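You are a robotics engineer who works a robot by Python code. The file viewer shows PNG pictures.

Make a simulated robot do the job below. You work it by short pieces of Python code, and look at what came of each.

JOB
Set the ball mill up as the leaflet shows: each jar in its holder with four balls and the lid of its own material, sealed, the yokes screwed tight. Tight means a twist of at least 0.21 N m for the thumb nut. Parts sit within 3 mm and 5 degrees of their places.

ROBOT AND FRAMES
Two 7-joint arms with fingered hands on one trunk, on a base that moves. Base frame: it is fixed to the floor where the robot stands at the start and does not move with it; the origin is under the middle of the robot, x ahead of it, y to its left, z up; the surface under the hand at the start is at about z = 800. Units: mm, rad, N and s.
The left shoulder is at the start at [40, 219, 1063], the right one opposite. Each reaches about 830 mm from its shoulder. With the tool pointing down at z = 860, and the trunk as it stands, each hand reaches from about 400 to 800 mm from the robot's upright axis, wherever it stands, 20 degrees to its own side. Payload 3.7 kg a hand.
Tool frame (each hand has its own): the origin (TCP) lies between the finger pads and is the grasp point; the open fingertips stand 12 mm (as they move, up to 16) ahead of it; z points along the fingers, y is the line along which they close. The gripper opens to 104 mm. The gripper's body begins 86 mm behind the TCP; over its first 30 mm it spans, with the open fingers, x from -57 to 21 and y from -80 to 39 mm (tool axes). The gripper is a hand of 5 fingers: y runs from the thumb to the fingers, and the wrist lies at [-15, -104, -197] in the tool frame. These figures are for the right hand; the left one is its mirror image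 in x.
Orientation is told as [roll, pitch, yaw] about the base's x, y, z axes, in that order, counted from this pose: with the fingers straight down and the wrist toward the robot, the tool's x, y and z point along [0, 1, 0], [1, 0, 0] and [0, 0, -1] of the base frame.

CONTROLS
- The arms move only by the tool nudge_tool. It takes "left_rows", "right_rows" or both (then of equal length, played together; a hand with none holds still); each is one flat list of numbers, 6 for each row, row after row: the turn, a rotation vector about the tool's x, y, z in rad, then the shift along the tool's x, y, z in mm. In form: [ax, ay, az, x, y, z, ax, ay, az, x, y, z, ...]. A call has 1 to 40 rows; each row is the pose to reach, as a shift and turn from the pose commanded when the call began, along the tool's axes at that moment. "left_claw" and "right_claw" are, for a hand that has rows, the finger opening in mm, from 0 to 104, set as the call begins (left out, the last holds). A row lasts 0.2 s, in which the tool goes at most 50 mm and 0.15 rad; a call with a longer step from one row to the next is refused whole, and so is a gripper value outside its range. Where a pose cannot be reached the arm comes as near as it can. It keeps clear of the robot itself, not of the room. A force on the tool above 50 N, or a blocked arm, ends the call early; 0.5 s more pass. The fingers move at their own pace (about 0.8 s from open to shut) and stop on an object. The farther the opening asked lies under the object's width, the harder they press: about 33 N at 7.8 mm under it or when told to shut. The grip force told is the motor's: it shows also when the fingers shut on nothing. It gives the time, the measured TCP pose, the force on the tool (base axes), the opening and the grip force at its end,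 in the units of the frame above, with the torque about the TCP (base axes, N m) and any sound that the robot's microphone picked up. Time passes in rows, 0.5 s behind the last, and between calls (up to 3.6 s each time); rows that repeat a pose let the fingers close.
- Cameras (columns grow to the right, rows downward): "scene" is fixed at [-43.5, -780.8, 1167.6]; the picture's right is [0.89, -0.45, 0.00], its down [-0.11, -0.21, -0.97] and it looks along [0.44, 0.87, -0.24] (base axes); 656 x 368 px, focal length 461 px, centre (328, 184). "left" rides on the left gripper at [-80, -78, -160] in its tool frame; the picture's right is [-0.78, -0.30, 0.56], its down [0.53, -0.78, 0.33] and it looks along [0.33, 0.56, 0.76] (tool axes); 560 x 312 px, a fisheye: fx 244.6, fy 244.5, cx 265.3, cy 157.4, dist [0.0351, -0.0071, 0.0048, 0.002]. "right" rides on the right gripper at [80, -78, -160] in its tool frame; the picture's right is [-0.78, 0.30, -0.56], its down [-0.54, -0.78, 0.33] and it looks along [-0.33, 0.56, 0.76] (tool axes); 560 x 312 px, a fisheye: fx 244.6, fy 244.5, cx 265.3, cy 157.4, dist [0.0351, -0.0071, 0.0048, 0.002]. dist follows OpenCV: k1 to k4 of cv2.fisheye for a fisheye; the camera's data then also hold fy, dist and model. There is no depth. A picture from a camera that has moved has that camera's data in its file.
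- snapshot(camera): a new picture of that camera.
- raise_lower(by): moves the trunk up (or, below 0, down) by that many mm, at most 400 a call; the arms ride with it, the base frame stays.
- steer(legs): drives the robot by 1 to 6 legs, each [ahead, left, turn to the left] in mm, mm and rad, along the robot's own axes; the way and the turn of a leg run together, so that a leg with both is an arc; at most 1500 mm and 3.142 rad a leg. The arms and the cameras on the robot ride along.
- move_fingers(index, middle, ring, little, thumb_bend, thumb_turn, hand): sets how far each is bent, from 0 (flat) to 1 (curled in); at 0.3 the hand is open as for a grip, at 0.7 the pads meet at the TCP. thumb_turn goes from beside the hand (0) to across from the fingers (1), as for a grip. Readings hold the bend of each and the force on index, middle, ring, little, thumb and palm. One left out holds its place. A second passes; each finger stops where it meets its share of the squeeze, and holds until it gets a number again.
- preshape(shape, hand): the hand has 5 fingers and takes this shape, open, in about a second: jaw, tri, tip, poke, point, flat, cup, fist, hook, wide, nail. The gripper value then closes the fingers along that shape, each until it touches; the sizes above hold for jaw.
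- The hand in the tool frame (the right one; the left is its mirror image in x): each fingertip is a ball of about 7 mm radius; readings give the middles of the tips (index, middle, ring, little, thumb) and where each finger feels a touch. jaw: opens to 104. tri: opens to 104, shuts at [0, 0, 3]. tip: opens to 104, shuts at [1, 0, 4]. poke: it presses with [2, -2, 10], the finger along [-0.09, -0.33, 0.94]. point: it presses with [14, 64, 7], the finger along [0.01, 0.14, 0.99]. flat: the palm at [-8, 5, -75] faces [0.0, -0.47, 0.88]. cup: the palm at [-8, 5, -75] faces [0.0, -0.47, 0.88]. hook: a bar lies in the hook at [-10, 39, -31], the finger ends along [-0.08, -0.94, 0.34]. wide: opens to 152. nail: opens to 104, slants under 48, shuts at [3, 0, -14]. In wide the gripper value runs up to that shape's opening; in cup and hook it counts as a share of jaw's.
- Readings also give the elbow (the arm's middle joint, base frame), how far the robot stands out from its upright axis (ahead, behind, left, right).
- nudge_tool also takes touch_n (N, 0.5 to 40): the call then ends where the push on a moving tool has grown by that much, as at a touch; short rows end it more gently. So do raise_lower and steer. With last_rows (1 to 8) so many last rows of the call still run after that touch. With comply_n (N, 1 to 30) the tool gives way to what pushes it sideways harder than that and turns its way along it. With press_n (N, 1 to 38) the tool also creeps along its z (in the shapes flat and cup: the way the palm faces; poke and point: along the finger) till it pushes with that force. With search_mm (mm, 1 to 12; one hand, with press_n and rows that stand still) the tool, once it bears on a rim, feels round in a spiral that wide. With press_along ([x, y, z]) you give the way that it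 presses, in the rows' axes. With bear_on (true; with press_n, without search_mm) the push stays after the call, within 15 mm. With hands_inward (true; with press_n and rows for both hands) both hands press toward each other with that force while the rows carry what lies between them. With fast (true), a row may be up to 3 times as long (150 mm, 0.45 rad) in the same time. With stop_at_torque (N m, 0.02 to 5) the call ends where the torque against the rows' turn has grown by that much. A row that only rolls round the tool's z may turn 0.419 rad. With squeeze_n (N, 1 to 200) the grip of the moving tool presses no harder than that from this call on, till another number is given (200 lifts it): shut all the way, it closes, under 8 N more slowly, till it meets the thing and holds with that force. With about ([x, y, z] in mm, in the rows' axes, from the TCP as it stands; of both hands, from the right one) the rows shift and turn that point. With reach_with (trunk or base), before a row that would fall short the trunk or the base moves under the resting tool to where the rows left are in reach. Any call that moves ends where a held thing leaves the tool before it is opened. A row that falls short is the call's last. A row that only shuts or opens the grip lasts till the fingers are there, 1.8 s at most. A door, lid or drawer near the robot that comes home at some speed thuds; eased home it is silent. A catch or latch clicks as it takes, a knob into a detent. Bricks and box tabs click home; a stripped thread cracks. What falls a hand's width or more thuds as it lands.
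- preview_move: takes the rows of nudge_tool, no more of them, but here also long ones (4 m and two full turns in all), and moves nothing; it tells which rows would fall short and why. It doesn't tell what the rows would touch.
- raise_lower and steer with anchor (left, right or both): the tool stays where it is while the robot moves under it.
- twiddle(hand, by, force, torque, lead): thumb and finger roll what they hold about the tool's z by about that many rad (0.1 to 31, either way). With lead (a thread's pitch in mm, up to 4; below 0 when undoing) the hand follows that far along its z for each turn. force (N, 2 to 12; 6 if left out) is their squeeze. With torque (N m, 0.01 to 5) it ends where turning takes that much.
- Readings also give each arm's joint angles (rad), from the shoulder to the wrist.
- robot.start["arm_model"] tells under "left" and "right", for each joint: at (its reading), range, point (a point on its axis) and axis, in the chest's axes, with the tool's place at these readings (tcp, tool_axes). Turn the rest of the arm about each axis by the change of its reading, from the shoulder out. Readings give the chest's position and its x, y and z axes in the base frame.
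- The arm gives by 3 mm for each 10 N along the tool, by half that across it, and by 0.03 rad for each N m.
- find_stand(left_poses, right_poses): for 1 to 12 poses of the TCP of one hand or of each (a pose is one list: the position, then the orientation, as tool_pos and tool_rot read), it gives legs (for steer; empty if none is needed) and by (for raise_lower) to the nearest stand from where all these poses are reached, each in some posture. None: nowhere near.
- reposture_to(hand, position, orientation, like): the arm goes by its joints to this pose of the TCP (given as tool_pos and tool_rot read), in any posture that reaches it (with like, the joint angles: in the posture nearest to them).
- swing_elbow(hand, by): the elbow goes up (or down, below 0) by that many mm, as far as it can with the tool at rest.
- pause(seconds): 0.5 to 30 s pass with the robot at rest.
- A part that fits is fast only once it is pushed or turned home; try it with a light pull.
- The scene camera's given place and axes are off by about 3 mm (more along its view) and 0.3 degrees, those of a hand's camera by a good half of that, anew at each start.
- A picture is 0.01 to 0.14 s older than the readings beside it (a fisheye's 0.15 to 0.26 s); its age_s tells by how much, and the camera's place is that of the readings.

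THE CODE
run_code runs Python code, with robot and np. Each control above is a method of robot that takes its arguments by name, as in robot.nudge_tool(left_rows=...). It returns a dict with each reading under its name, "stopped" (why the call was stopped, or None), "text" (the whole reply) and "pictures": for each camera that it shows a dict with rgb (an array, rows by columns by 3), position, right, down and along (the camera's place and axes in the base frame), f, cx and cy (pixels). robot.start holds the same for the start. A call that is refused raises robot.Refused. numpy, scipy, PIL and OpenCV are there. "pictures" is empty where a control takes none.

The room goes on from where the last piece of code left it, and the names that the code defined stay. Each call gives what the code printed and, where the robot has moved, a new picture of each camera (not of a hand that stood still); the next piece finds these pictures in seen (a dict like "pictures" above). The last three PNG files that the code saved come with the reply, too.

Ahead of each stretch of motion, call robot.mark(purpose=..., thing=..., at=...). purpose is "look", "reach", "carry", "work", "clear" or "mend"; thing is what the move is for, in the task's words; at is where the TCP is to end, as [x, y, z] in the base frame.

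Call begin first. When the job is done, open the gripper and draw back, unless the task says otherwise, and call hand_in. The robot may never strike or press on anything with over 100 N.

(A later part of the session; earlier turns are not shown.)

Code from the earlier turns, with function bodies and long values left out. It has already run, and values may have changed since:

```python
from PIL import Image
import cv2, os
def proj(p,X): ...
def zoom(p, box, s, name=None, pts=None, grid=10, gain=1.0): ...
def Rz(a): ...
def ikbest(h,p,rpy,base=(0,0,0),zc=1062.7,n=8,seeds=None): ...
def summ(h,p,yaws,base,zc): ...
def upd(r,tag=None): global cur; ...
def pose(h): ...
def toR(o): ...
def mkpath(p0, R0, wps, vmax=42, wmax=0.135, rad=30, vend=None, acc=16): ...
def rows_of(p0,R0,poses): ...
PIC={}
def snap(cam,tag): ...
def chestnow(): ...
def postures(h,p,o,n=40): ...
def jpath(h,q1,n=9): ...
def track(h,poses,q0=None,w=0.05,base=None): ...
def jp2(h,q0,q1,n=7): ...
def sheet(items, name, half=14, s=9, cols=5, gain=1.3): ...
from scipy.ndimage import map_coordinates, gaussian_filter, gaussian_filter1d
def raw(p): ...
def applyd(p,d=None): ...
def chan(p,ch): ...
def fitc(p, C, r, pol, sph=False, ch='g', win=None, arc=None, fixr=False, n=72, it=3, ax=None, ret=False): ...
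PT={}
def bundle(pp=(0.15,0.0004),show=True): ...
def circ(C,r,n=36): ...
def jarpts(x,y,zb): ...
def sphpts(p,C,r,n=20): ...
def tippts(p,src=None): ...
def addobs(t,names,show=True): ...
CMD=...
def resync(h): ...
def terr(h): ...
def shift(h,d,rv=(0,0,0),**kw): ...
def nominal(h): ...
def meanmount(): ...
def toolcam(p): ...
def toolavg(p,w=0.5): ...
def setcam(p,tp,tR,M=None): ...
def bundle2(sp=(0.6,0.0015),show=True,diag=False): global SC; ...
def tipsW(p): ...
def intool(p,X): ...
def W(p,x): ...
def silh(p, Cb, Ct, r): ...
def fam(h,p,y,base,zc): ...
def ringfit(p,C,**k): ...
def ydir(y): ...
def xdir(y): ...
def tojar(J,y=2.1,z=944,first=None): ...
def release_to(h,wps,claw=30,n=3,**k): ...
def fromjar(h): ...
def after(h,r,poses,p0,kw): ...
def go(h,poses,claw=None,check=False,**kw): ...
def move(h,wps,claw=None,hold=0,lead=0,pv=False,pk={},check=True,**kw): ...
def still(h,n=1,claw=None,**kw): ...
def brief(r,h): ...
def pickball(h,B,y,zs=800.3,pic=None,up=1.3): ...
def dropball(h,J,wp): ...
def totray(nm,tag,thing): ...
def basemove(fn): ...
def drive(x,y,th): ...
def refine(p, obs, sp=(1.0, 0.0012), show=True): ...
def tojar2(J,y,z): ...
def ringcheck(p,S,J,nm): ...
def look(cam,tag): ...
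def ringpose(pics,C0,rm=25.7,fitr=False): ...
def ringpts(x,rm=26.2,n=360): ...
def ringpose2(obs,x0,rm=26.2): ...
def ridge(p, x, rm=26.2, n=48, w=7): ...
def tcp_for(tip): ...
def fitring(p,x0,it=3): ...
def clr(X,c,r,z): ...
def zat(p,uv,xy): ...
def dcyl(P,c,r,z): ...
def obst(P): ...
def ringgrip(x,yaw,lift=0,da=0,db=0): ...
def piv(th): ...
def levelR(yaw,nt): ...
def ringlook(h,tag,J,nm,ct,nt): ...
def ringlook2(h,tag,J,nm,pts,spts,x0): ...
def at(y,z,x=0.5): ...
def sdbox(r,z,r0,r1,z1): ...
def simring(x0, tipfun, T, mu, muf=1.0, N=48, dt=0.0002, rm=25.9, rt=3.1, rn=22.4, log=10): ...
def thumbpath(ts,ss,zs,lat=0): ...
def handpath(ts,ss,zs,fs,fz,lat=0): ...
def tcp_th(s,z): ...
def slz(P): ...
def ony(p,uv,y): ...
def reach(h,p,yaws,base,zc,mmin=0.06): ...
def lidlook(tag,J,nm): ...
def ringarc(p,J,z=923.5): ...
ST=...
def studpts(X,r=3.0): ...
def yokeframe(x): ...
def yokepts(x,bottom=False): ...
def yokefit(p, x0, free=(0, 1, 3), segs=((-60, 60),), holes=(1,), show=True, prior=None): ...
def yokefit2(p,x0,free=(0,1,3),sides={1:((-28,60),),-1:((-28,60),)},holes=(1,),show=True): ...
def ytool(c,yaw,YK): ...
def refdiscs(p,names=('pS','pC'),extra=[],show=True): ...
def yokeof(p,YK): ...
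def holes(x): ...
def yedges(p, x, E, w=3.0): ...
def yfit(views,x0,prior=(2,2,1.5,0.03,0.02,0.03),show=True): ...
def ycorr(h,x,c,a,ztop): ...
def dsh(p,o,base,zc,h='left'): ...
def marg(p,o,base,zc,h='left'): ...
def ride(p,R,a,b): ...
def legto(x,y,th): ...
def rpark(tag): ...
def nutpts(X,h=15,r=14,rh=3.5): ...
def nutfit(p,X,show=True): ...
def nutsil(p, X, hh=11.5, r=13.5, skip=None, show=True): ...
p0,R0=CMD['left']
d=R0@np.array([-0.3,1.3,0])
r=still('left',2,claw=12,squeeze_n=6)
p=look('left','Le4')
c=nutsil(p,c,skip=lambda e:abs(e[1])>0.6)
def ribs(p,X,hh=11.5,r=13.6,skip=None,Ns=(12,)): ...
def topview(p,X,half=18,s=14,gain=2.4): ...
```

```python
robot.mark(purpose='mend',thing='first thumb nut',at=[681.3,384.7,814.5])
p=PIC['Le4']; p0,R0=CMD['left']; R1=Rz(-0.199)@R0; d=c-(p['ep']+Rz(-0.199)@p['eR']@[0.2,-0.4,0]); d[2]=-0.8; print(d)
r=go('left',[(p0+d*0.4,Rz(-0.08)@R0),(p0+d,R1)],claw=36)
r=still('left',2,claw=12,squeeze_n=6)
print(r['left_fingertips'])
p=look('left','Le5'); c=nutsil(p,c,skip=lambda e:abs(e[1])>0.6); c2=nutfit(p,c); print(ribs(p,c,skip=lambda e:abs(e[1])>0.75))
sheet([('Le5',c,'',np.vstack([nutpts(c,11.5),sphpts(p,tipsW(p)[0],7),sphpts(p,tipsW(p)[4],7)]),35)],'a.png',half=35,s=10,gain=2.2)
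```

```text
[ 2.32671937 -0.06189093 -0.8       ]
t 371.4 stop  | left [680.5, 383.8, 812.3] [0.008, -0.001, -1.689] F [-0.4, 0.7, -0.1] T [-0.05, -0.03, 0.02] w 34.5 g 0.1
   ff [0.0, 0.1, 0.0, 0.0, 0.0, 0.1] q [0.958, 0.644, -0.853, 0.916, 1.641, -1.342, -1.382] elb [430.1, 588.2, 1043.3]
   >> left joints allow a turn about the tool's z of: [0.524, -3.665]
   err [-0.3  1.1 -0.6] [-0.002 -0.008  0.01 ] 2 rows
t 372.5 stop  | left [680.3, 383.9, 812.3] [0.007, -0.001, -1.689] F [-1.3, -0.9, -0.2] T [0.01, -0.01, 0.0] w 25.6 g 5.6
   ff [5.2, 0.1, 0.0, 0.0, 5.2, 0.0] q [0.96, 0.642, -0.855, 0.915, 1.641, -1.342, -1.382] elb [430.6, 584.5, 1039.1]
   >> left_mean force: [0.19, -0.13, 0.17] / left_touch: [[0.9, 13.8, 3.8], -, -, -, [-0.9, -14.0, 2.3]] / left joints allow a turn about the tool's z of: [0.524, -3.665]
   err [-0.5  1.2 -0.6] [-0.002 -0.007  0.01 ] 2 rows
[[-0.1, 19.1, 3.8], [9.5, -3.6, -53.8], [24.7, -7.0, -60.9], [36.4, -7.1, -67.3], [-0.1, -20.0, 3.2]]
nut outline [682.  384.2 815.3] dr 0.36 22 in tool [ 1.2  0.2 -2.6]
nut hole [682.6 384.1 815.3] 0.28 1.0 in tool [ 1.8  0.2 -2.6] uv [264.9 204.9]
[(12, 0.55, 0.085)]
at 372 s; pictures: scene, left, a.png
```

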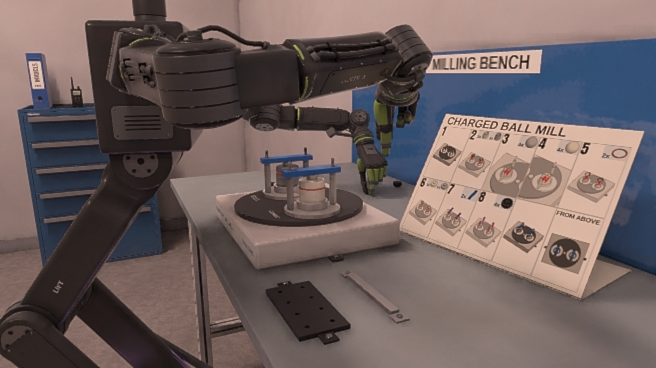

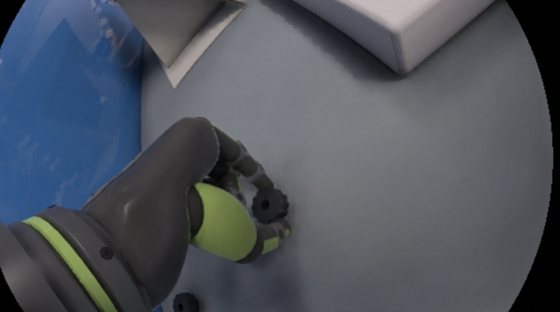

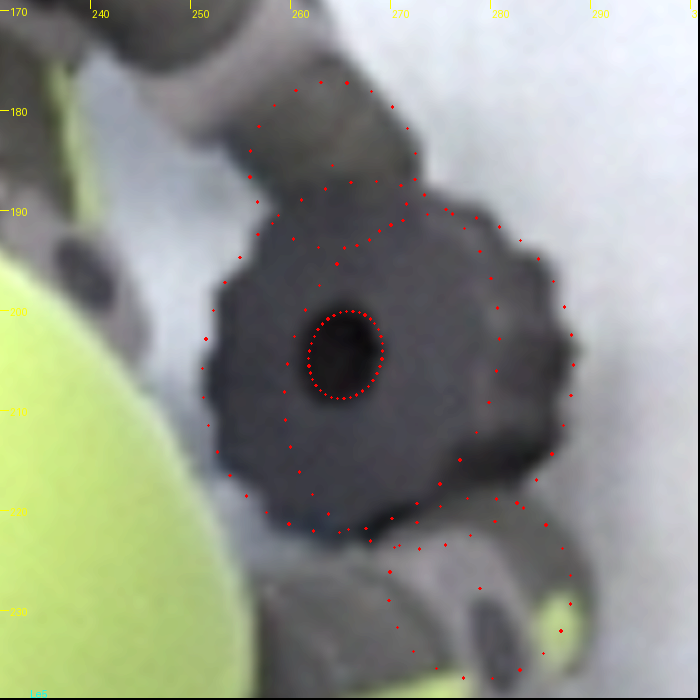

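```python
NK=np.array([1.2,0.1,-2.4]); uv0=nutfit(p,c,show=False); 
X=ST['Sf']; R0=CMD['left'][1]; p0=CMD['left'][0]
t=np.r_[X[:2],1000.5]-R0@NK+[0.5,0,0]; print(t)
robot.mark(purpose='carry',thing='first thumb nut',at=[X[0],X[1],990])
r=move('left',[(p0+[0,0,60],R0),((570,335,985),None),(t+[14,6,16],R0),(t,R0)],pk=dict(vmax=42,acc=10,vend=7))
p=refdiscs(look('left','Lf1')); Rq=rpark('Rf1'); S=look('scene','Sf1')
c=p['ep']+p['eR']@NK; c2=nutfit(p,c); print(c,X)
P=np.vstack([nutpts(c,11.5),circ(X,3.3)])
sheet([('Lf1',c,'',P,35),('Rf1',c-[0,0,15],'',P,20),('Sf1',c-[0,0,15],'',P,15)],'a.png',half=30,s=10,cols=3,gain=1.7)
```

```text
[420.32263349 261.65260263 998.1       ]
t 375.9 stop  | left [418.4, 259.7, 995.4] [0.007, 0.001, -1.689] F [-0.8, -0.1, 0.1] T [0.0, 0.06, 0.0] w 25.7 g 6.3
   ff [5.1, 0.1, 0.0, 0.0, 5.0, 0.0] q [1.026, 0.806, -0.885, 2.243, 1.501, -1.361, -0.115] elb [424.8, 628.9, 1073.9]
   >> left_touch: [[1.1, 13.2, 4.0], -, -, -, [-0.4, -13.5, 2.6]] / left joints allow a turn about the tool's z of: [3.316, -3.491]
   err [-1.9 -2.  -2.7] [ 0.    -0.007  0.01 ] 14 rows
refined [419.2 260.1 994.9] d [ 0.2  0.  -0.2] [ 0.0001 -0.0001 -0.0002] res [[-0.0, 0.0], [0.0, -0.0]]
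park shift 6 [ 0.14  0.27  0.99 -2.13  0.55 -0.05]
nut hole [421.2 259.2 997.3] 0.29 0.9583333333333334 in tool [ 2.1  0.7 -2.4] uv [264.7 204.5]
[420.40089353 259.86996297 997.27529506] [421.  261.4 980.5]
at 376 s; pictures: scene, left, a.png
```

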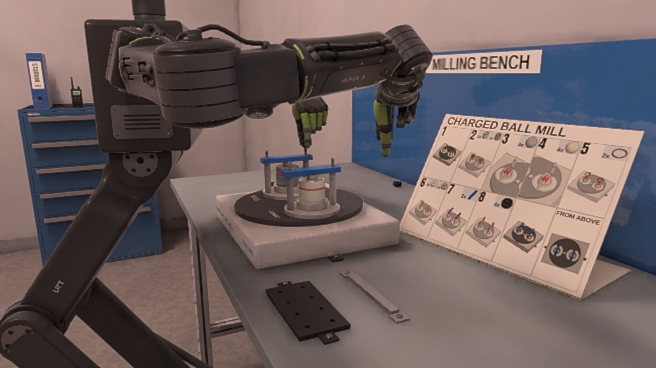

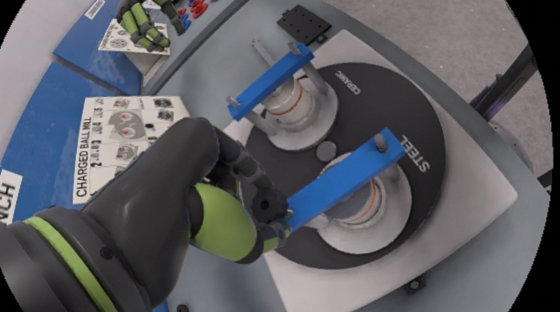

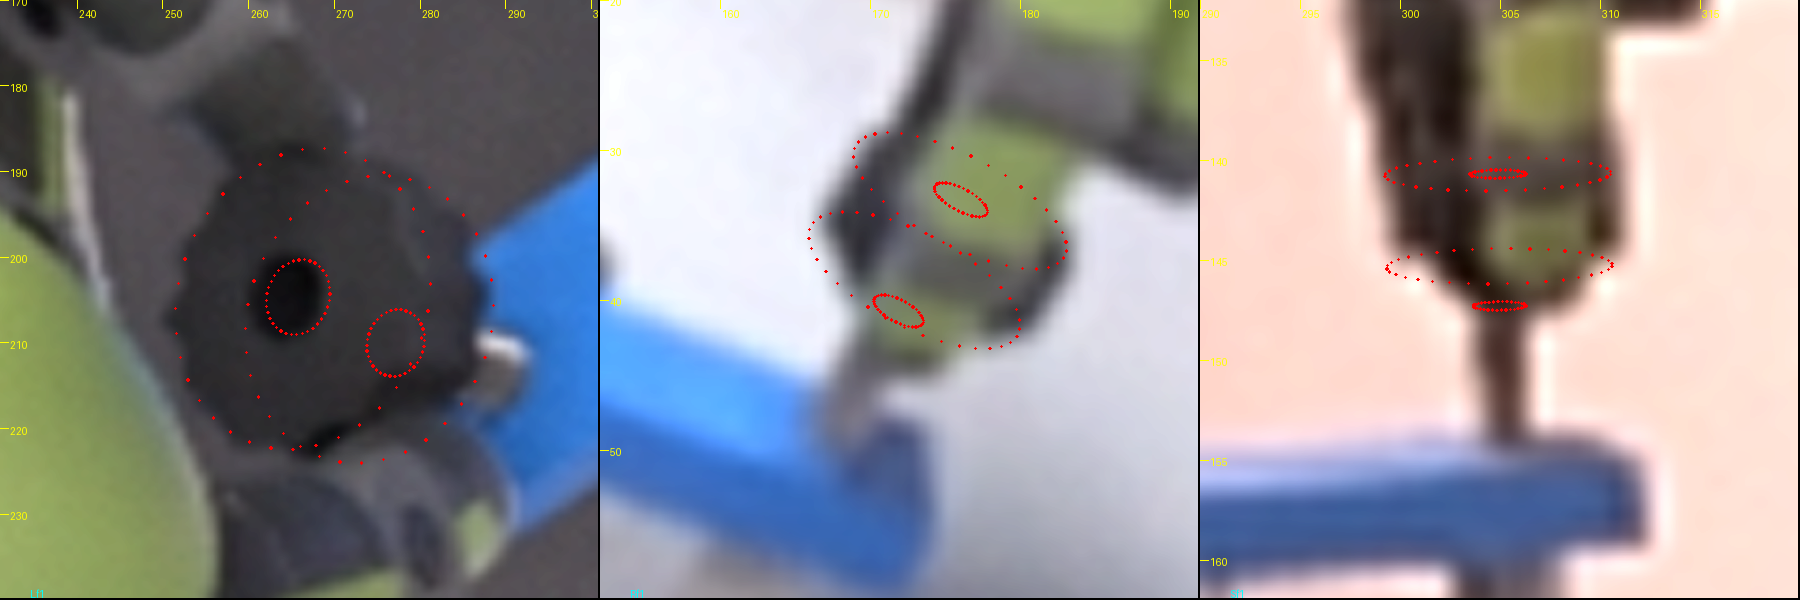

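```python
p0,R0=CMD['left']; d=np.array([0.0,2.0,0])
r=go('left',[(p0+d*0.6,R0),(p0+d,R0)])
p=refdiscs(look('left','Lf2')); Rq=rpark('Rf2'); S=look('scene','Sf2')
c=p['ep']+p['eR']@NK; c2=nutfit(p,c); print(c,X)
P=np.vstack([nutpts(c2,10.5),circ(X,3.3)])
sheet([('Lf2',c,'',P,35),('Rf2',c-[0,0,15],'',P,20),('Sf2',c-[0,0,15],'',P,15)],'a.png',half=30,s=10,cols=3,gain=1.4)
```

```text
t 376.5 stop  | left [420.8, 262.2, 995.6] [0.008, 0.001, -1.689] F [-0.4, -0.5, -0.1] T [-0.04, -0.01, -0.02] w 25.7 g 5.9
   ff [5.0, 0.0, 0.0, 0.0, 5.2, 0.0] q [1.025, 0.815, -0.88, 2.244, 1.506, -1.36, -0.12] elb [421.4, 632.7, 1075.6]
   >> left_touch: [[0.6, 13.2, 4.6], -, -, -, [-1.4, -14.8, 2.3]] / left joints allow a turn about the tool's z of: [3.316, -3.491]
   err [ 0.5 -1.5 -2.5] [ 0.    -0.008  0.01 ] 2 rows
refined [420.4 261.7 995.2] d [ 0.  -0.8 -0.6] [ 0.0002 -0.0001 -0.0003] res [[-0.1, -0.0], [0.1, 0.0]]
park shift 6 [ 0.19  0.13  0.89 -1.95  0.87 -0.26]
nut hole [422.3 260.8 997.6] 0.33 0.9305555555555556 in tool [ 2.1  0.6 -2.4] uv [264.7 204.6]
[421.54283074 261.41706138 997.58051844] [421.  261.4 980.5]
at 377 s; pictures: scene, a.png
```

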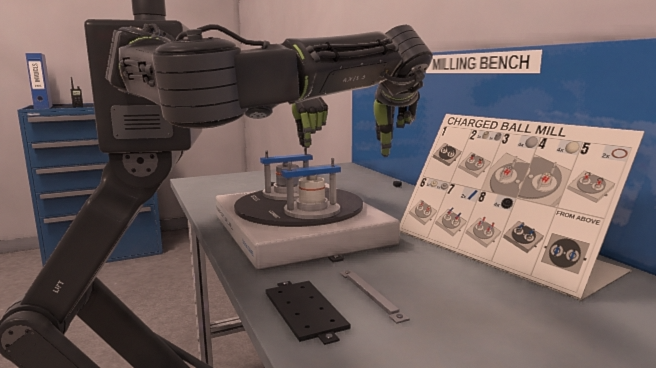

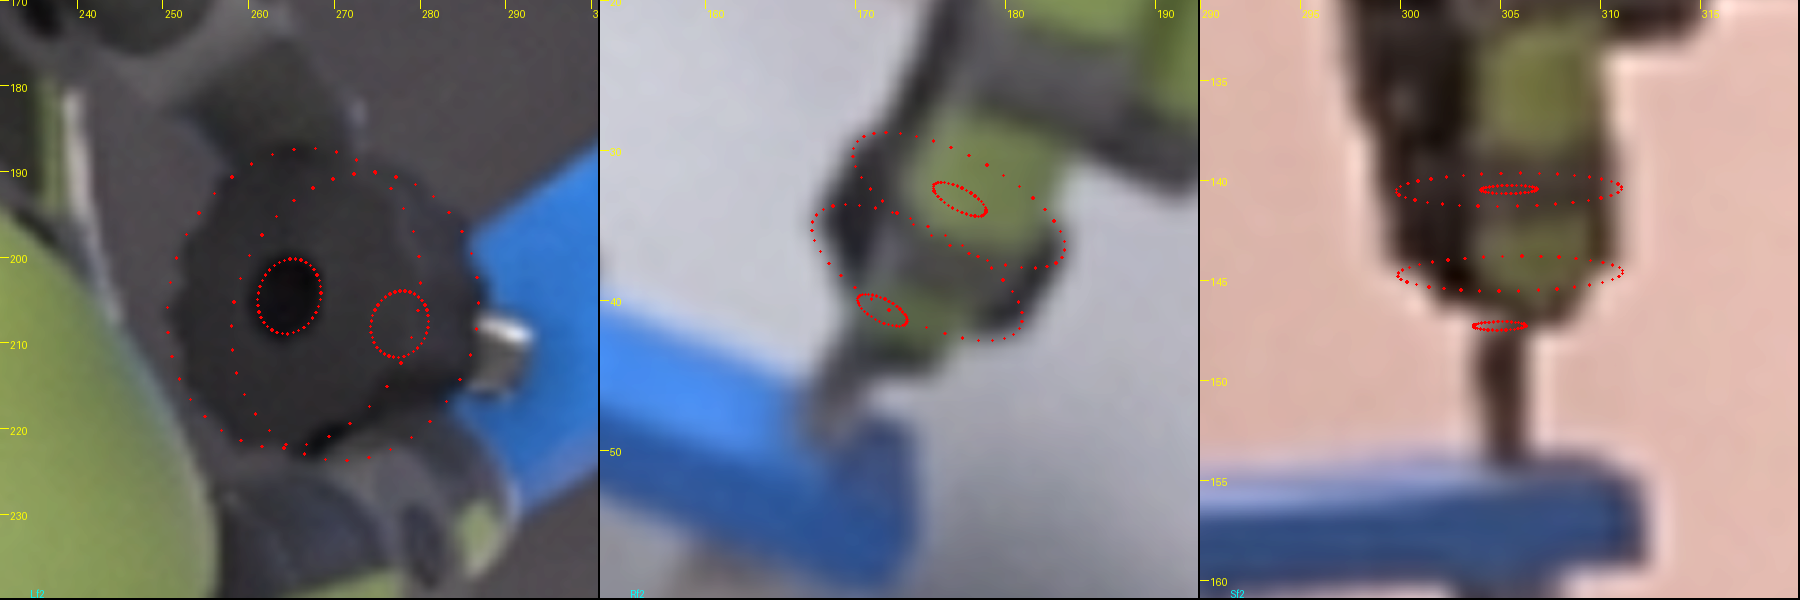

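```python
p0,R0=CMD['left']; d=np.array([-0.4,-0.1,0])
r=go('left',[(p0+d+[0,0,-z],R0) for z in (1,2,3,4,5.2,6.5,8,10,12,14,16,18,20,22)],touch_n=2.5)
def nutlook(tag,X,NK):
    p=refdiscs(look('left',tag)); Rq=rpark('R'+tag); S=look('scene','S'+tag)
    c=p['ep']+p['eR']@NK; c2=nutfit(p,c); print(c.round(1),X)
    P=np.vstack([nutpts(c2,10.5),circ(X,3.3)])
    sheet([(tag,c,'',P,35),('R'+tag,c-[0,0,15],'',P,20),('S'+tag,c-[0,0,15],'',P,15)],'a.png',half=30,s=10,cols=3,gain=1.4); return p,c2
p,c=nutlook('Lf3',X,np.array([1.6,0.1,-3.2]))
```

```text
t 379.6 stop stopped in row 13 (left hand): the force on the tool changed by as muc | left [419.7, 262.3, 981.4] [0.007, 0.001, -1.691] F [-1.0, -1.0, -0.1] T [-0.02, -0.01, 0.04] w 26.2 g 6.1
   ff [6.0, 0.1, 0.0, 0.0, 4.6, 0.0] q [0.986, 0.824, -0.897, 2.244, 1.473, -1.333, -0.141] elb [417.7, 638.2, 1067.5]
   >> left_touch: [[1.5, 14.6, 3.9], -, -, -, [-1.2, -13.9, 1.9]] / left joints allow a turn about the tool's z of: [3.316, -2.443]
   err [-0.2 -1.3  5.3] [ 0.    -0.007  0.008] 14 rows
refined [419.5 262.8 980.1] d [ 0.1 -0.2 -0.9] [ 0.0003 -0.0001  0.0001] res [[-0.0, -0.0], [0.0, 0.1]]
park shift 6 [-0.03  0.18  0.94 -2.74  0.59 -0.64]
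nut hole [420.4 261.  983.3] 0.19 0.8472222222222222 in tool [ 1.2  1.6 -3.2] uv [264.6 202.8]
[421.  262.5 983.3] [421.  261.4 980.5]
at 380 s; pictures: scene, left, a.png
```

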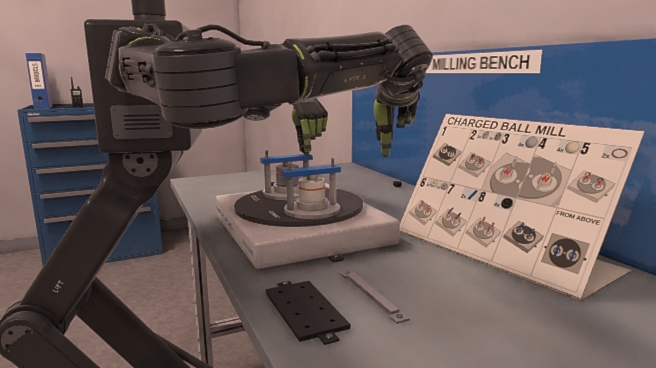

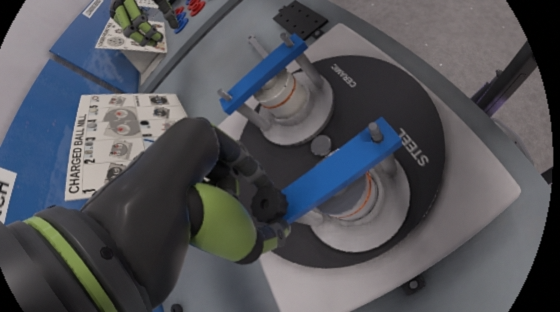

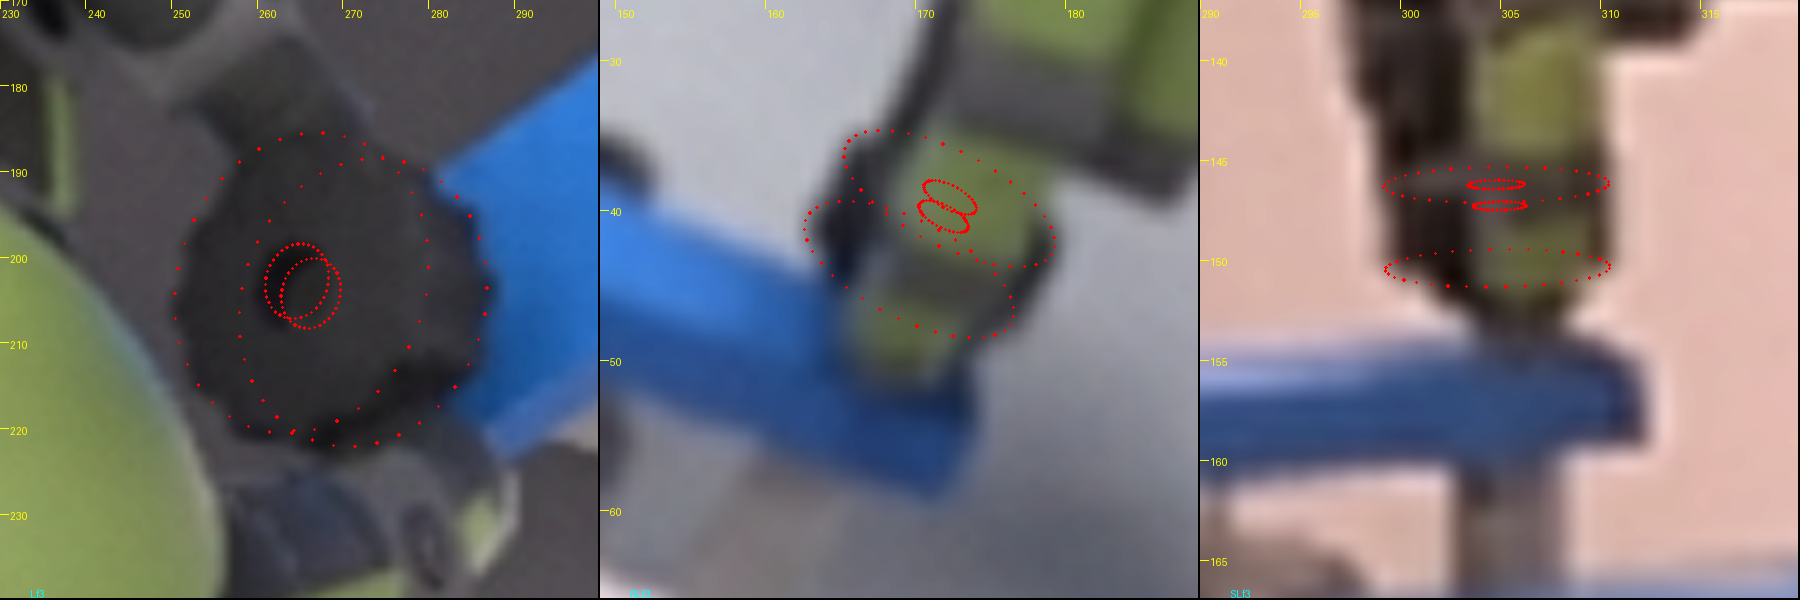

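```python
p0,R0=CMD['left']; print(p0)
r=go('left',[(p0+[0.3,-0.8,0],R0)]*5,press_n=3)
p,c=nutlook('Lf4',X,np.array([1.2,0.5,-3.2]))
```

```text
[419.92263349 263.55260263 981.4       ]
t 380.8 stop  | left [419.4, 261.6, 980.3] [0.008, 0.001, -1.691] F [-1.2, 1.5, 1.8] T [0.06, -0.01, 0.01] w 26.6 g 6.0
   ff [5.1, 0.1, 0.0, 0.0, 6.1, 0.0] q [0.986, 0.819, -0.899, 2.243, 1.468, -1.333, -0.14] elb [414.6, 634.6, 1066.9]
   >> left_mean force: [-0.85, 1.26, 2.66] / left_touch: [[1.1, 13.3, 3.9], -, -, -, [-1.0, -13.7, 3.5]] / left joints allow a turn about the tool's z of: [3.316, -2.443]
   err [-0.8 -1.2 -1.1] [ 0.    -0.008  0.008] 5 rows
refined [419.4 262.1 979.4] d [-0.3 -0.1 -0.5] [ 0.0002  0.     -0.0001] res [[-0.0, -0.0], [0.0, 0.0]]
park shift 6 [ 0.45  0.17  0.2  -1.2   0.81 -0.05]
nut hole [421.8 260.8 982.6] 0.23 0.9027777777777778 in tool [ 2.6  1.  -3.2] uv [263.5 204.2]
[420.5 261.5 982.6] [421.  261.4 980.5]
at 381 s; pictures: scene, a.png
```

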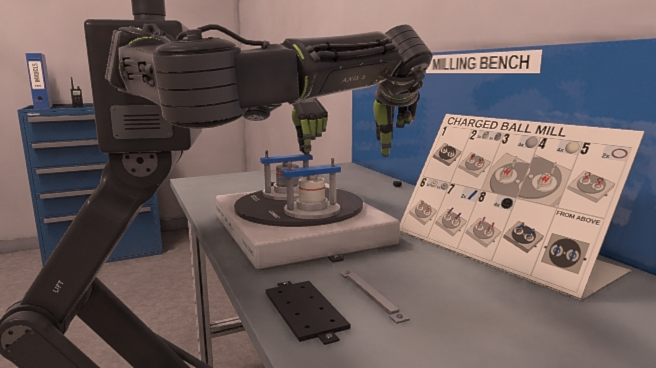

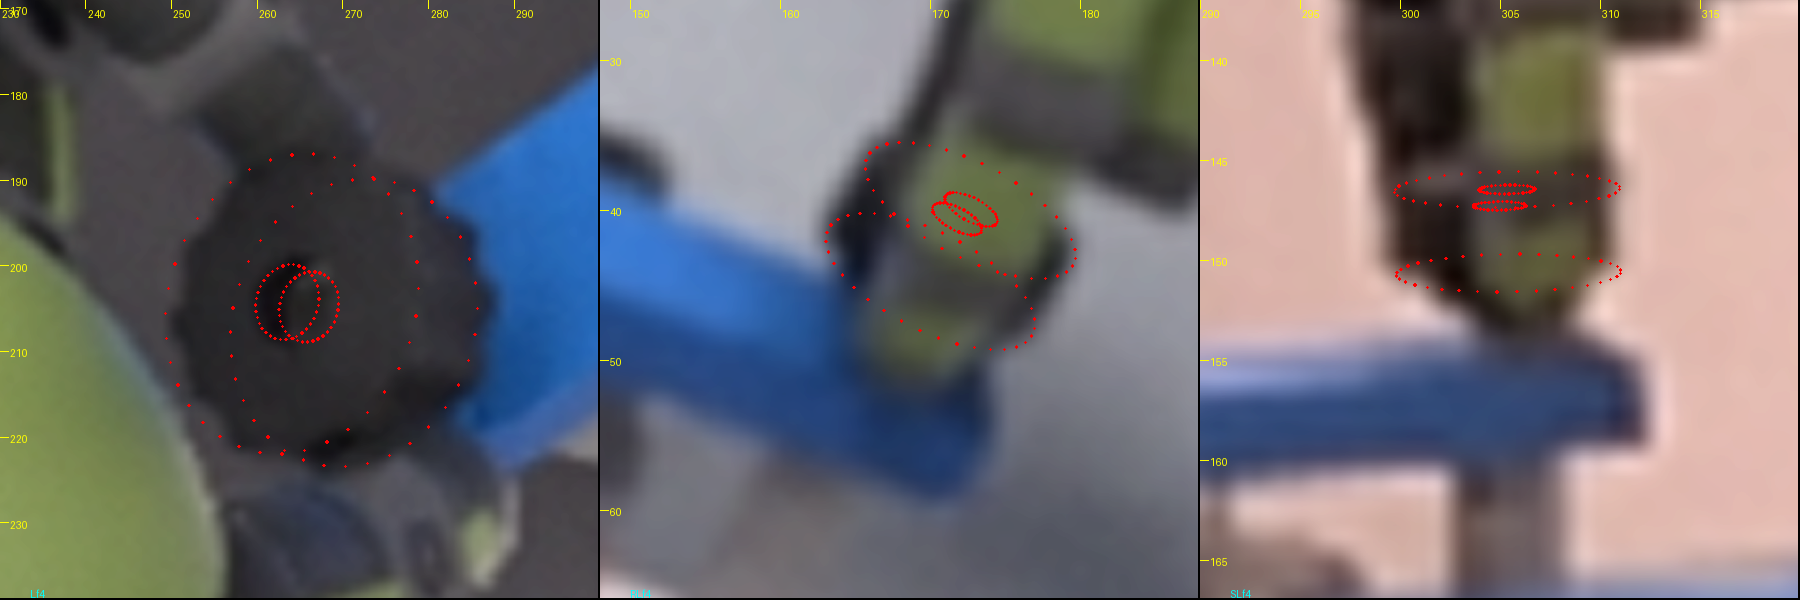

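```python
robot.mark(purpose='work',thing='first thumb nut',at=[X[0],X[1],974])
r=upd(robot.twiddle(hand='left',by=6.28,force=6,torque=0.28,lead=1.5)); brief(r,'left'); print(r['text'][:600])
p,c=nutlook('Lf5',X,np.array([1.2,0.5,-3.2]))
```

```text
t 403.3 stop  | left [419.3, 261.2, 977.7] [0.008, 0.001, -1.689] F [-0.5, 0.3, -0.1] T [0.03, 0.0, 0.01] w 35.1 g 0.2
   ff [0.0, 0.0, 0.0, 0.1, 0.1, 0.0] q [0.981, 0.82, -0.901, 2.244, 1.463, -1.33, -0.141] elb [414.6, 634.6, 1066.9]
   >> fingers rolled: 6.248 / strokes: 11
time_s: 403.3
left_tool_pos: [419.3, 261.2, 977.7]
left_tool_rot: [0.008, 0.001, -1.689]
left_wrist_force: [-0.5, 0.3, -0.1]
left_torque: [0.03, 0.0, 0.01]
left_width: 35.1
left_gripper_force: 0.2
left_shape: tip
left_bend: [0.57, 0.96, 0.97, 0.99, 0.57, 1.0]
left_finger forces: [0.0, 0.0, 0.0, 0.1, 0.1, 0.0]
left_fingertips: [[-0.3, 23.7, 4.4], [9.0, -3.3, -51.5], [24.7, -4.9, -59.2], [37.4, -6.5, -64.7], [0.5, -24.3, 3.0]]
left_joint angles: [0.981, 0.82, -0.901, 2.244, 1.463, -1.33, -0.141]
left_elbow: [414.6, 634.6, 1066.9]
right_tool_pos: [433.5, -73.5, 1037.6]
right_tool_rot: [0.007, -0.
refined [419.7 261.5 977.3] d [-0.   0.1 -0.9] [ 0.0003 -0.0001 -0.0003] res [[-0.0, -0.0], [0.1, 0.0]]
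park shift 6 [ 0.19  0.37  1.1  -2.84  1.04 -0.41]
nut hole [422.1 260.2 980.5] 0.17 0.5833333333333334 in tool [ 2.6  1.  -3.2] uv [263.5 204.3]
[420.8 260.9 980.5] [421.  261.4 980.5]
at 403 s; pictures: scene, left, a.png
```

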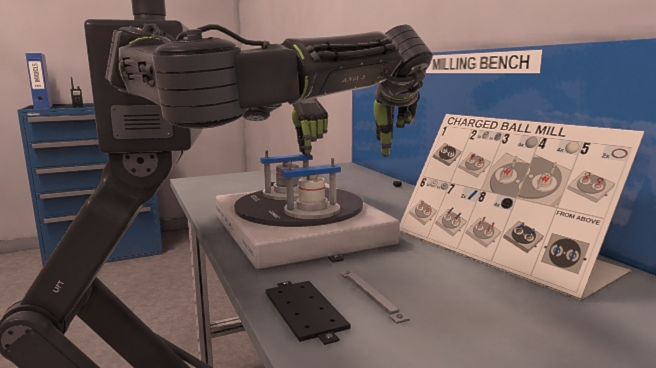

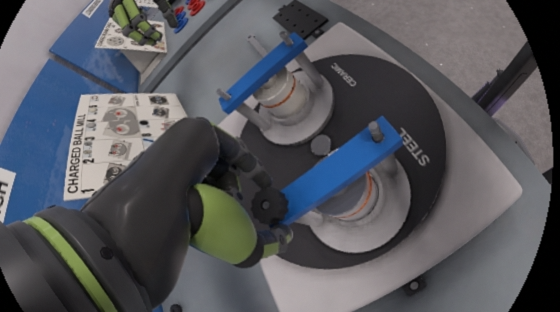

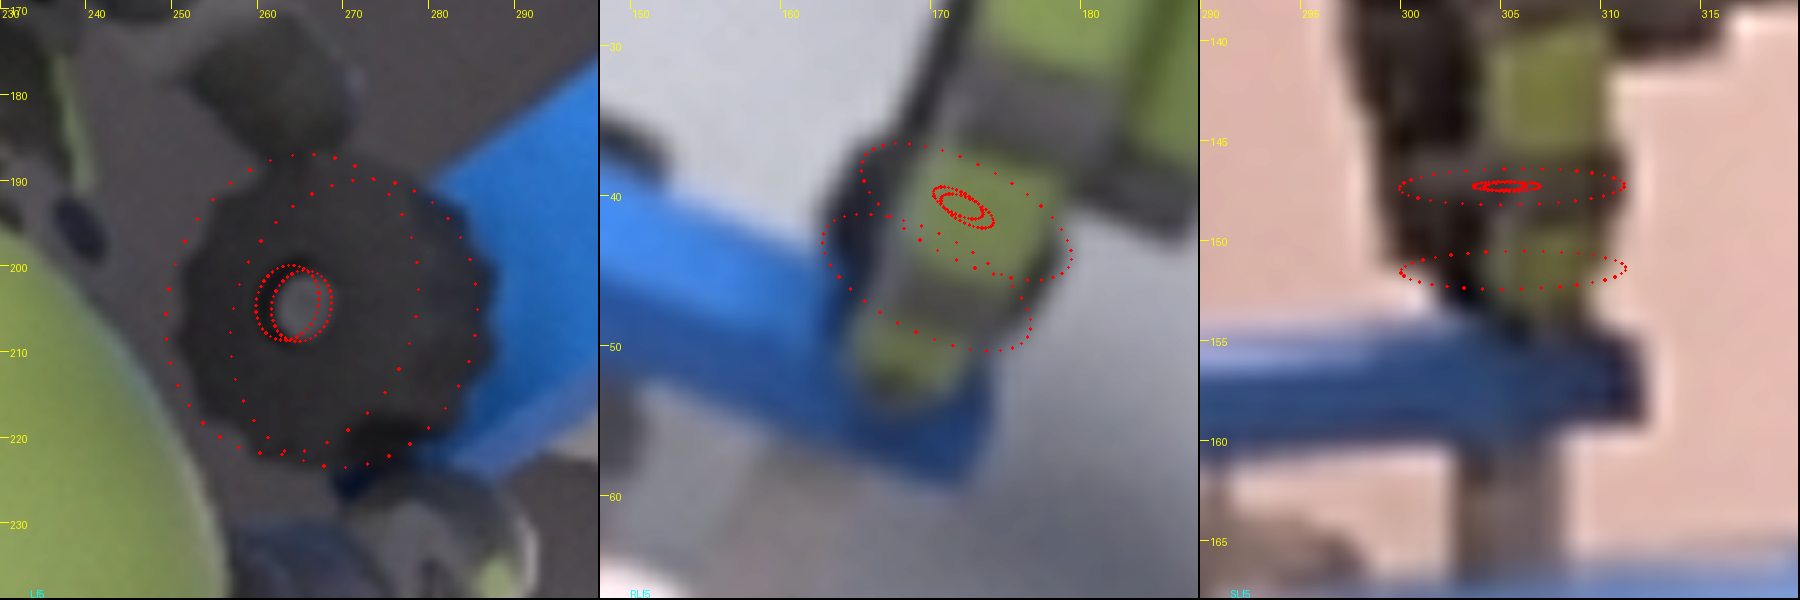

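```python
def nutz(p,X,z0,hh=10.8,r=13.55):
    # height of the nut's top from its outline, its axis being the stud's
    a=p['rgb'].astype(float); img=gaussian_filter(a[...,2],0.4); z=z0
    for it in range(3):
        O=[]
        for an in np.linspace(0,2*np.pi,120,endpoint=False):
            e=np.array([np.cos(an),np.sin(an),0]); C=np.r_[X[:2],z]; v=p['position']-C-r*e; k=v@e
            if abs(k)<35 or abs((p['eR'].T@e)[1])>0.6: continue
            C=C if k<0 else C-[0,0,hh]; s=np.linspace(-3.5,3.5,36); uv=proj(p,C+np.outer(r+s,e)); I=map_coordinates(img,[uv[:,1],uv[:,0]],order=1); lo,hi=I[:5].mean(),I[-4:].mean()
            if hi-lo>10:
                j=np.where(I<(lo+hi)/2)[0][-1]
                if j<35: O.append((k>0,(s[j]+0.2*((lo+hi)/2-I[j])/(I[j+1]-I[j]))*(-v[2]/k)))
        O=np.array(O); z+=np.median(O[:,1])
    return round(z,2),[(int((O[:,0]==k).sum()),np.mean(O[O[:,0]==k,1]).round(2)) for k in (0,1) if (O[:,0]==k).any()]
for t in ('Lf3','Lf4','Lf5'): print(t,nutz(PIC[t],X,982),PIC[t]['ep'].round(1))
sheet([(t,np.r_[X[:2],978],'',None,25) for t in ('Lf4','Lf5')]+[(t,np.r_[X[:2],975],'',None,9) for t in ('SLf4','SLf5')]+[(t,np.r_[X[:2],975],'',None,13) for t in ('RLf4','RLf5')],'a.png',half=25,s=10,cols=2,gain=2.2)
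```

```text
Lf3 (982.65, [(24, 1.2), (20, -1.7)]) [419.5 262.8 980.1]
Lf4 (982.35, [(25, 1.24), (20, -1.51)]) [419.4 262.1 979.4]
Lf5 (980.29, [(25, 0.61), (20, -1.31)]) [419.7 261.5 977.3]
at 403 s; pictures: a.png
```

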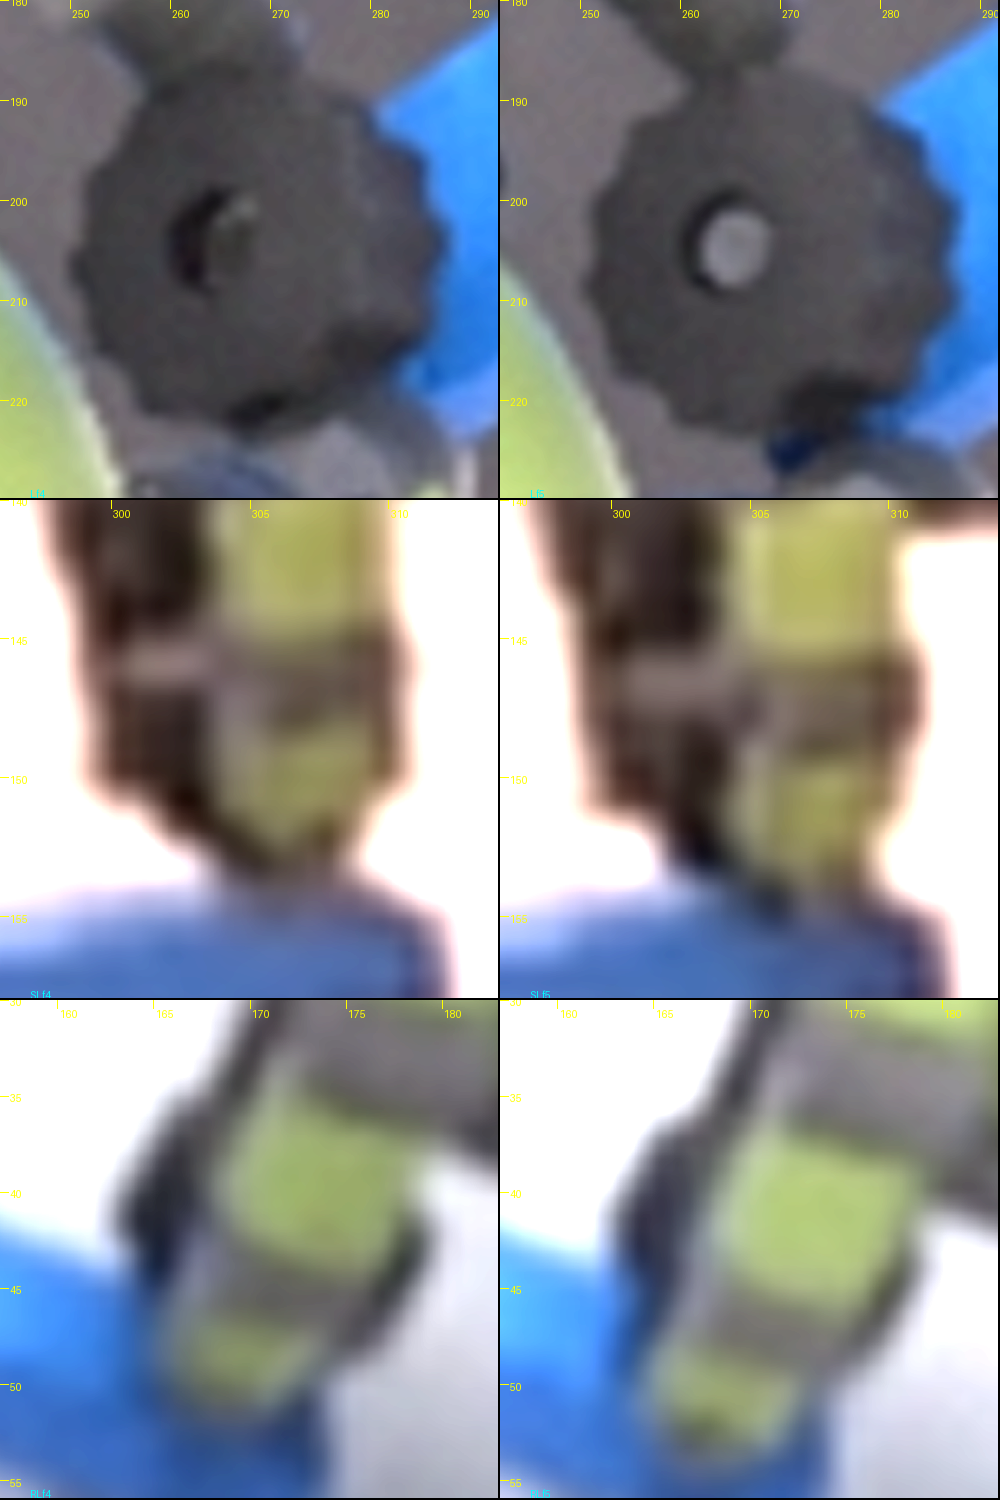

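```python
r=upd(robot.twiddle(hand='left',by=25,force=6,torque=0.28,lead=1.5)); brief(r,'left'); print(r['stopped'])
p,c=nutlook('Lf6',X,np.array([1.2,0.5,-3.2])); print(nutz(p,X,977))
```

```text
t 486.1 stop  | left [429.9, 273.8, 979.3] [-0.019, -0.013, 1.738] F [0.5, -0.1, 0.1] T [-0.02, 0.01, -0.04] w 76.2 g 0.1
   ff [0.1, 0.0, 0.0, 0.0, 0.0, 0.1] q [1.719, 0.267, -1.751, 1.813, 1.936, -2.009, -2.684] elb [481.8, 452.4, 1223.7]
   >> left_mean force: [1.91, 1.92, 0.47] / fingers rolled: 18.047 / strokes: 26
None
refined [430.6 274.5 979.4] d [ 0.5  0.7 -0.2] [ 0.0001 -0.0001 -0.    ] res [[0.0, -0.0]]
park shift 6 [-0.68 -0.08  1.63 -2.7  -0.72 -0.45]
nut hole [429.1 272.9 982.5] 0.27 0.5277777777777778 in tool [ 1.6 -1.2 -3.2] uv [265.3 206.2]
[429.2 274.7 982.5] [421.  261.4 980.5]
(969.53, [(22, 0.82), (22, -1.78)])
at 486 s; pictures: scene, left, a.png
```

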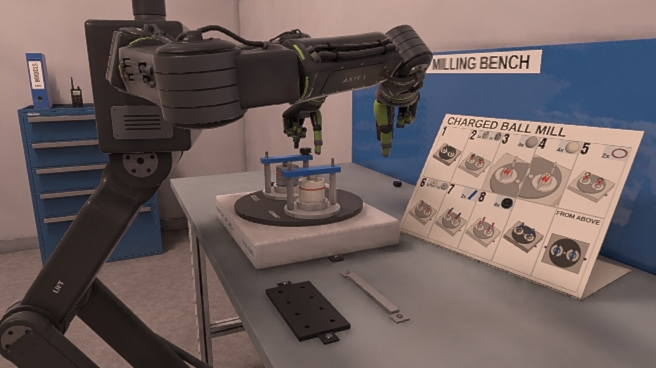

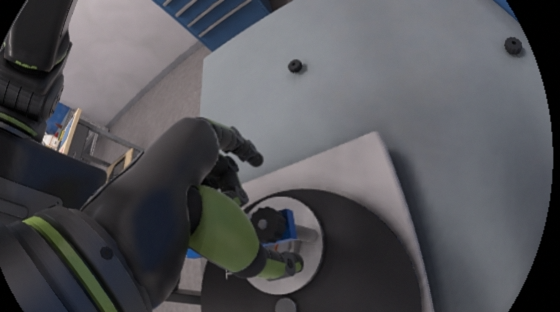

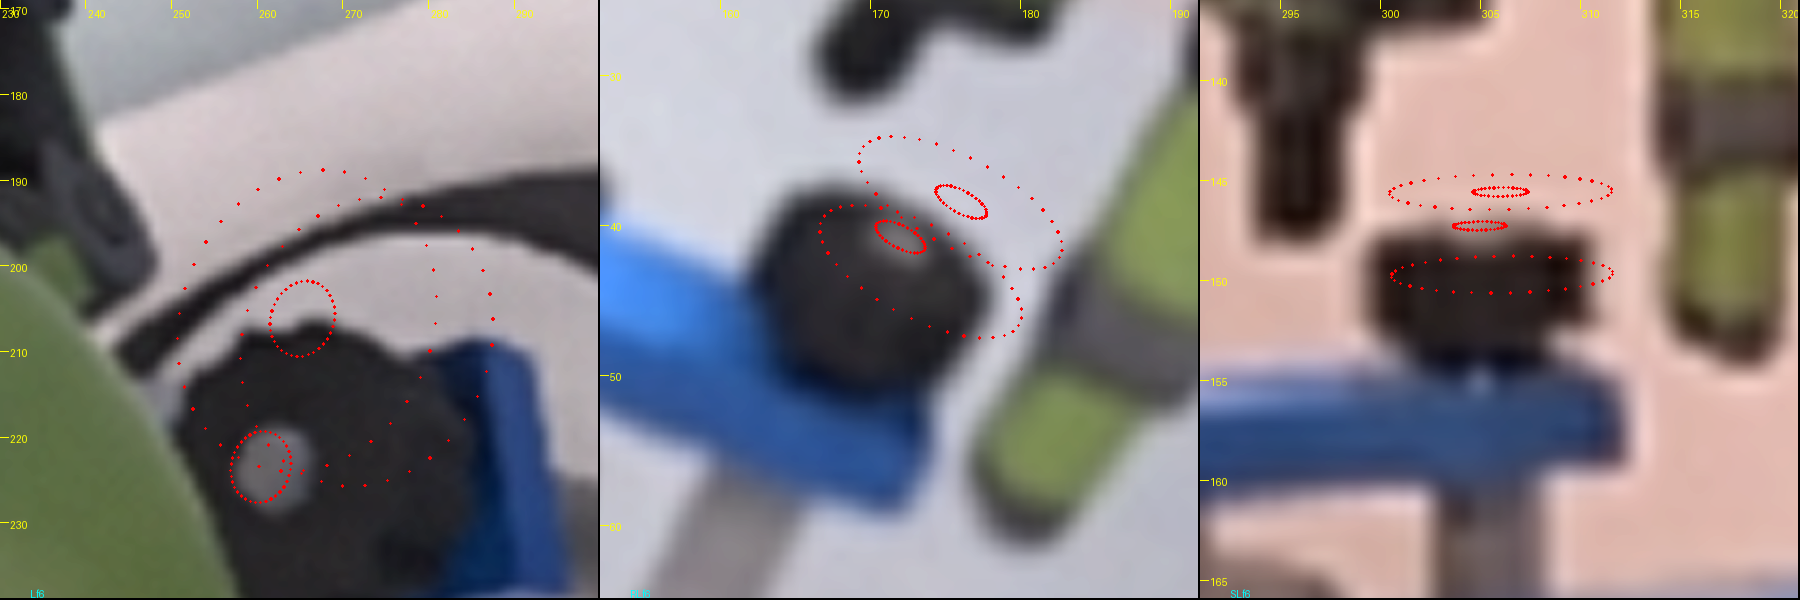

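```python
print(r['text']); print([k for k in r.keys()])
Image.fromarray(PIC['RLf6']['rgb']).resize((1120,624),Image.BICUBIC).save('b.png')
zoom(PIC['SLf6'],(240,100,360,220),8,'c.png',gain=1.2)
p=PIC['Lf6']; zoom(p,(215,170,335,310),7,'a.png',gain=2.0,pts=np.vstack([circ(X,3.3),circ(PT['pS'],61.5)]))
```

```text
time_s: 486.1
left_tool_pos: [429.9, 273.8, 979.3]
left_tool_rot: [-0.019, -0.013, 1.738]
left_wrist_force: [0.5, -0.1, 0.1]
left_mean force: [1.91, 1.92, 0.47]
left_torque: [-0.02, 0.01, -0.04]
left_width: 76.2
left_gripper_force: 0.1
left_shape: tip
left_bend: [0.39, 0.93, 0.95, 0.96, 0.41, 0.99]
left_finger forces: [0.1, 0.0, 0.0, 0.0, 0.0, 0.1]
left_fingertips: [[0.0, 47.9, 2.5], [9.1, -4.2, -46.8], [25.0, -7.2, -54.9], [36.4, -7.9, -61.2], [-0.1, -48.4, 1.9]]
left_joint angles: [1.719, 0.267, -1.751, 1.813, 1.936, -2.009, -2.684]
left_elbow: [481.8, 452.4, 1223.7]
right_tool_pos: [433.5, -74.0, 1037.4]
right_tool_rot: [0.01, -0.353, 1.012]
right_wrist_force: [0.1, 0.3, -0.6]
right_mean force: [0.19, 0.01, 0.18]
right_torque: [0.0, 0.01, 0.0]
right_width: 42.5
right_gripper_force: 0.0
right_shape: tri
right_bend: [0.54, 0.54, 0.95, 0.96, 0.53, 1.0]
right_finger forces: [0.1, 0.0, 0.1, 0.0, 0.0, 0.1]
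right_fingertips: [[9.2, 28.1, 4.5], [-9.3, 28.5, 4.2], [-25.1, -7.1, -55.3], [-36.4, -8.7, -60.8], [0.1, -29.4, 2.8]]
right_joint angles: [1.297, 1.239, -1.204, 1.738, 2.299, -1.052, -1.002]
right_elbow: [66.1, -252.0, 1157.5]
trunk travel left (down, up): [-421.0, 51.0]
robot x, y, heading: [64.7, 277.7, -0.291]
stands out: [515.0, 331.0, 340.0, 583.0]
chest position: [66.4, 278.0, 1181.0]
chest axes: [[0.9578, -0.2875, -0.0022], [0.2875, 0.9578, 0.0017], [0.0016, -0.0023, 1.0]]
fingers rolled: 18.047
strokes: 26
['stopped', 'text', 'time_s', 'left_tool_pos', 'left_tool_rot', 'left_wrist_force', 'left_mean force', 'left_torque', 'left_width', 'left_gripper_force', 'left_shape', 'left_bend', 'left_finger forces', 'left_fingertips', 'left_joint angles', 'left_elbow', 'right_tool_pos', 'right_tool_rot', 'right_wrist_force', 'right_mean force', 'right_torque', 'right_width', 'right_gripper_force', 'right_shape', 'right_bend', 'right_finger forces', 'right_fingertips', 'right_joint angles', 'right_elbow', 'trunk travel left (down, up)', 'robot x, y, heading', 'stands out', 'chest position', 'chest axes', 'fingers rolled', 'strokes', 'pictures']
at 486 s; pictures: b.png, c.png, a.png
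```

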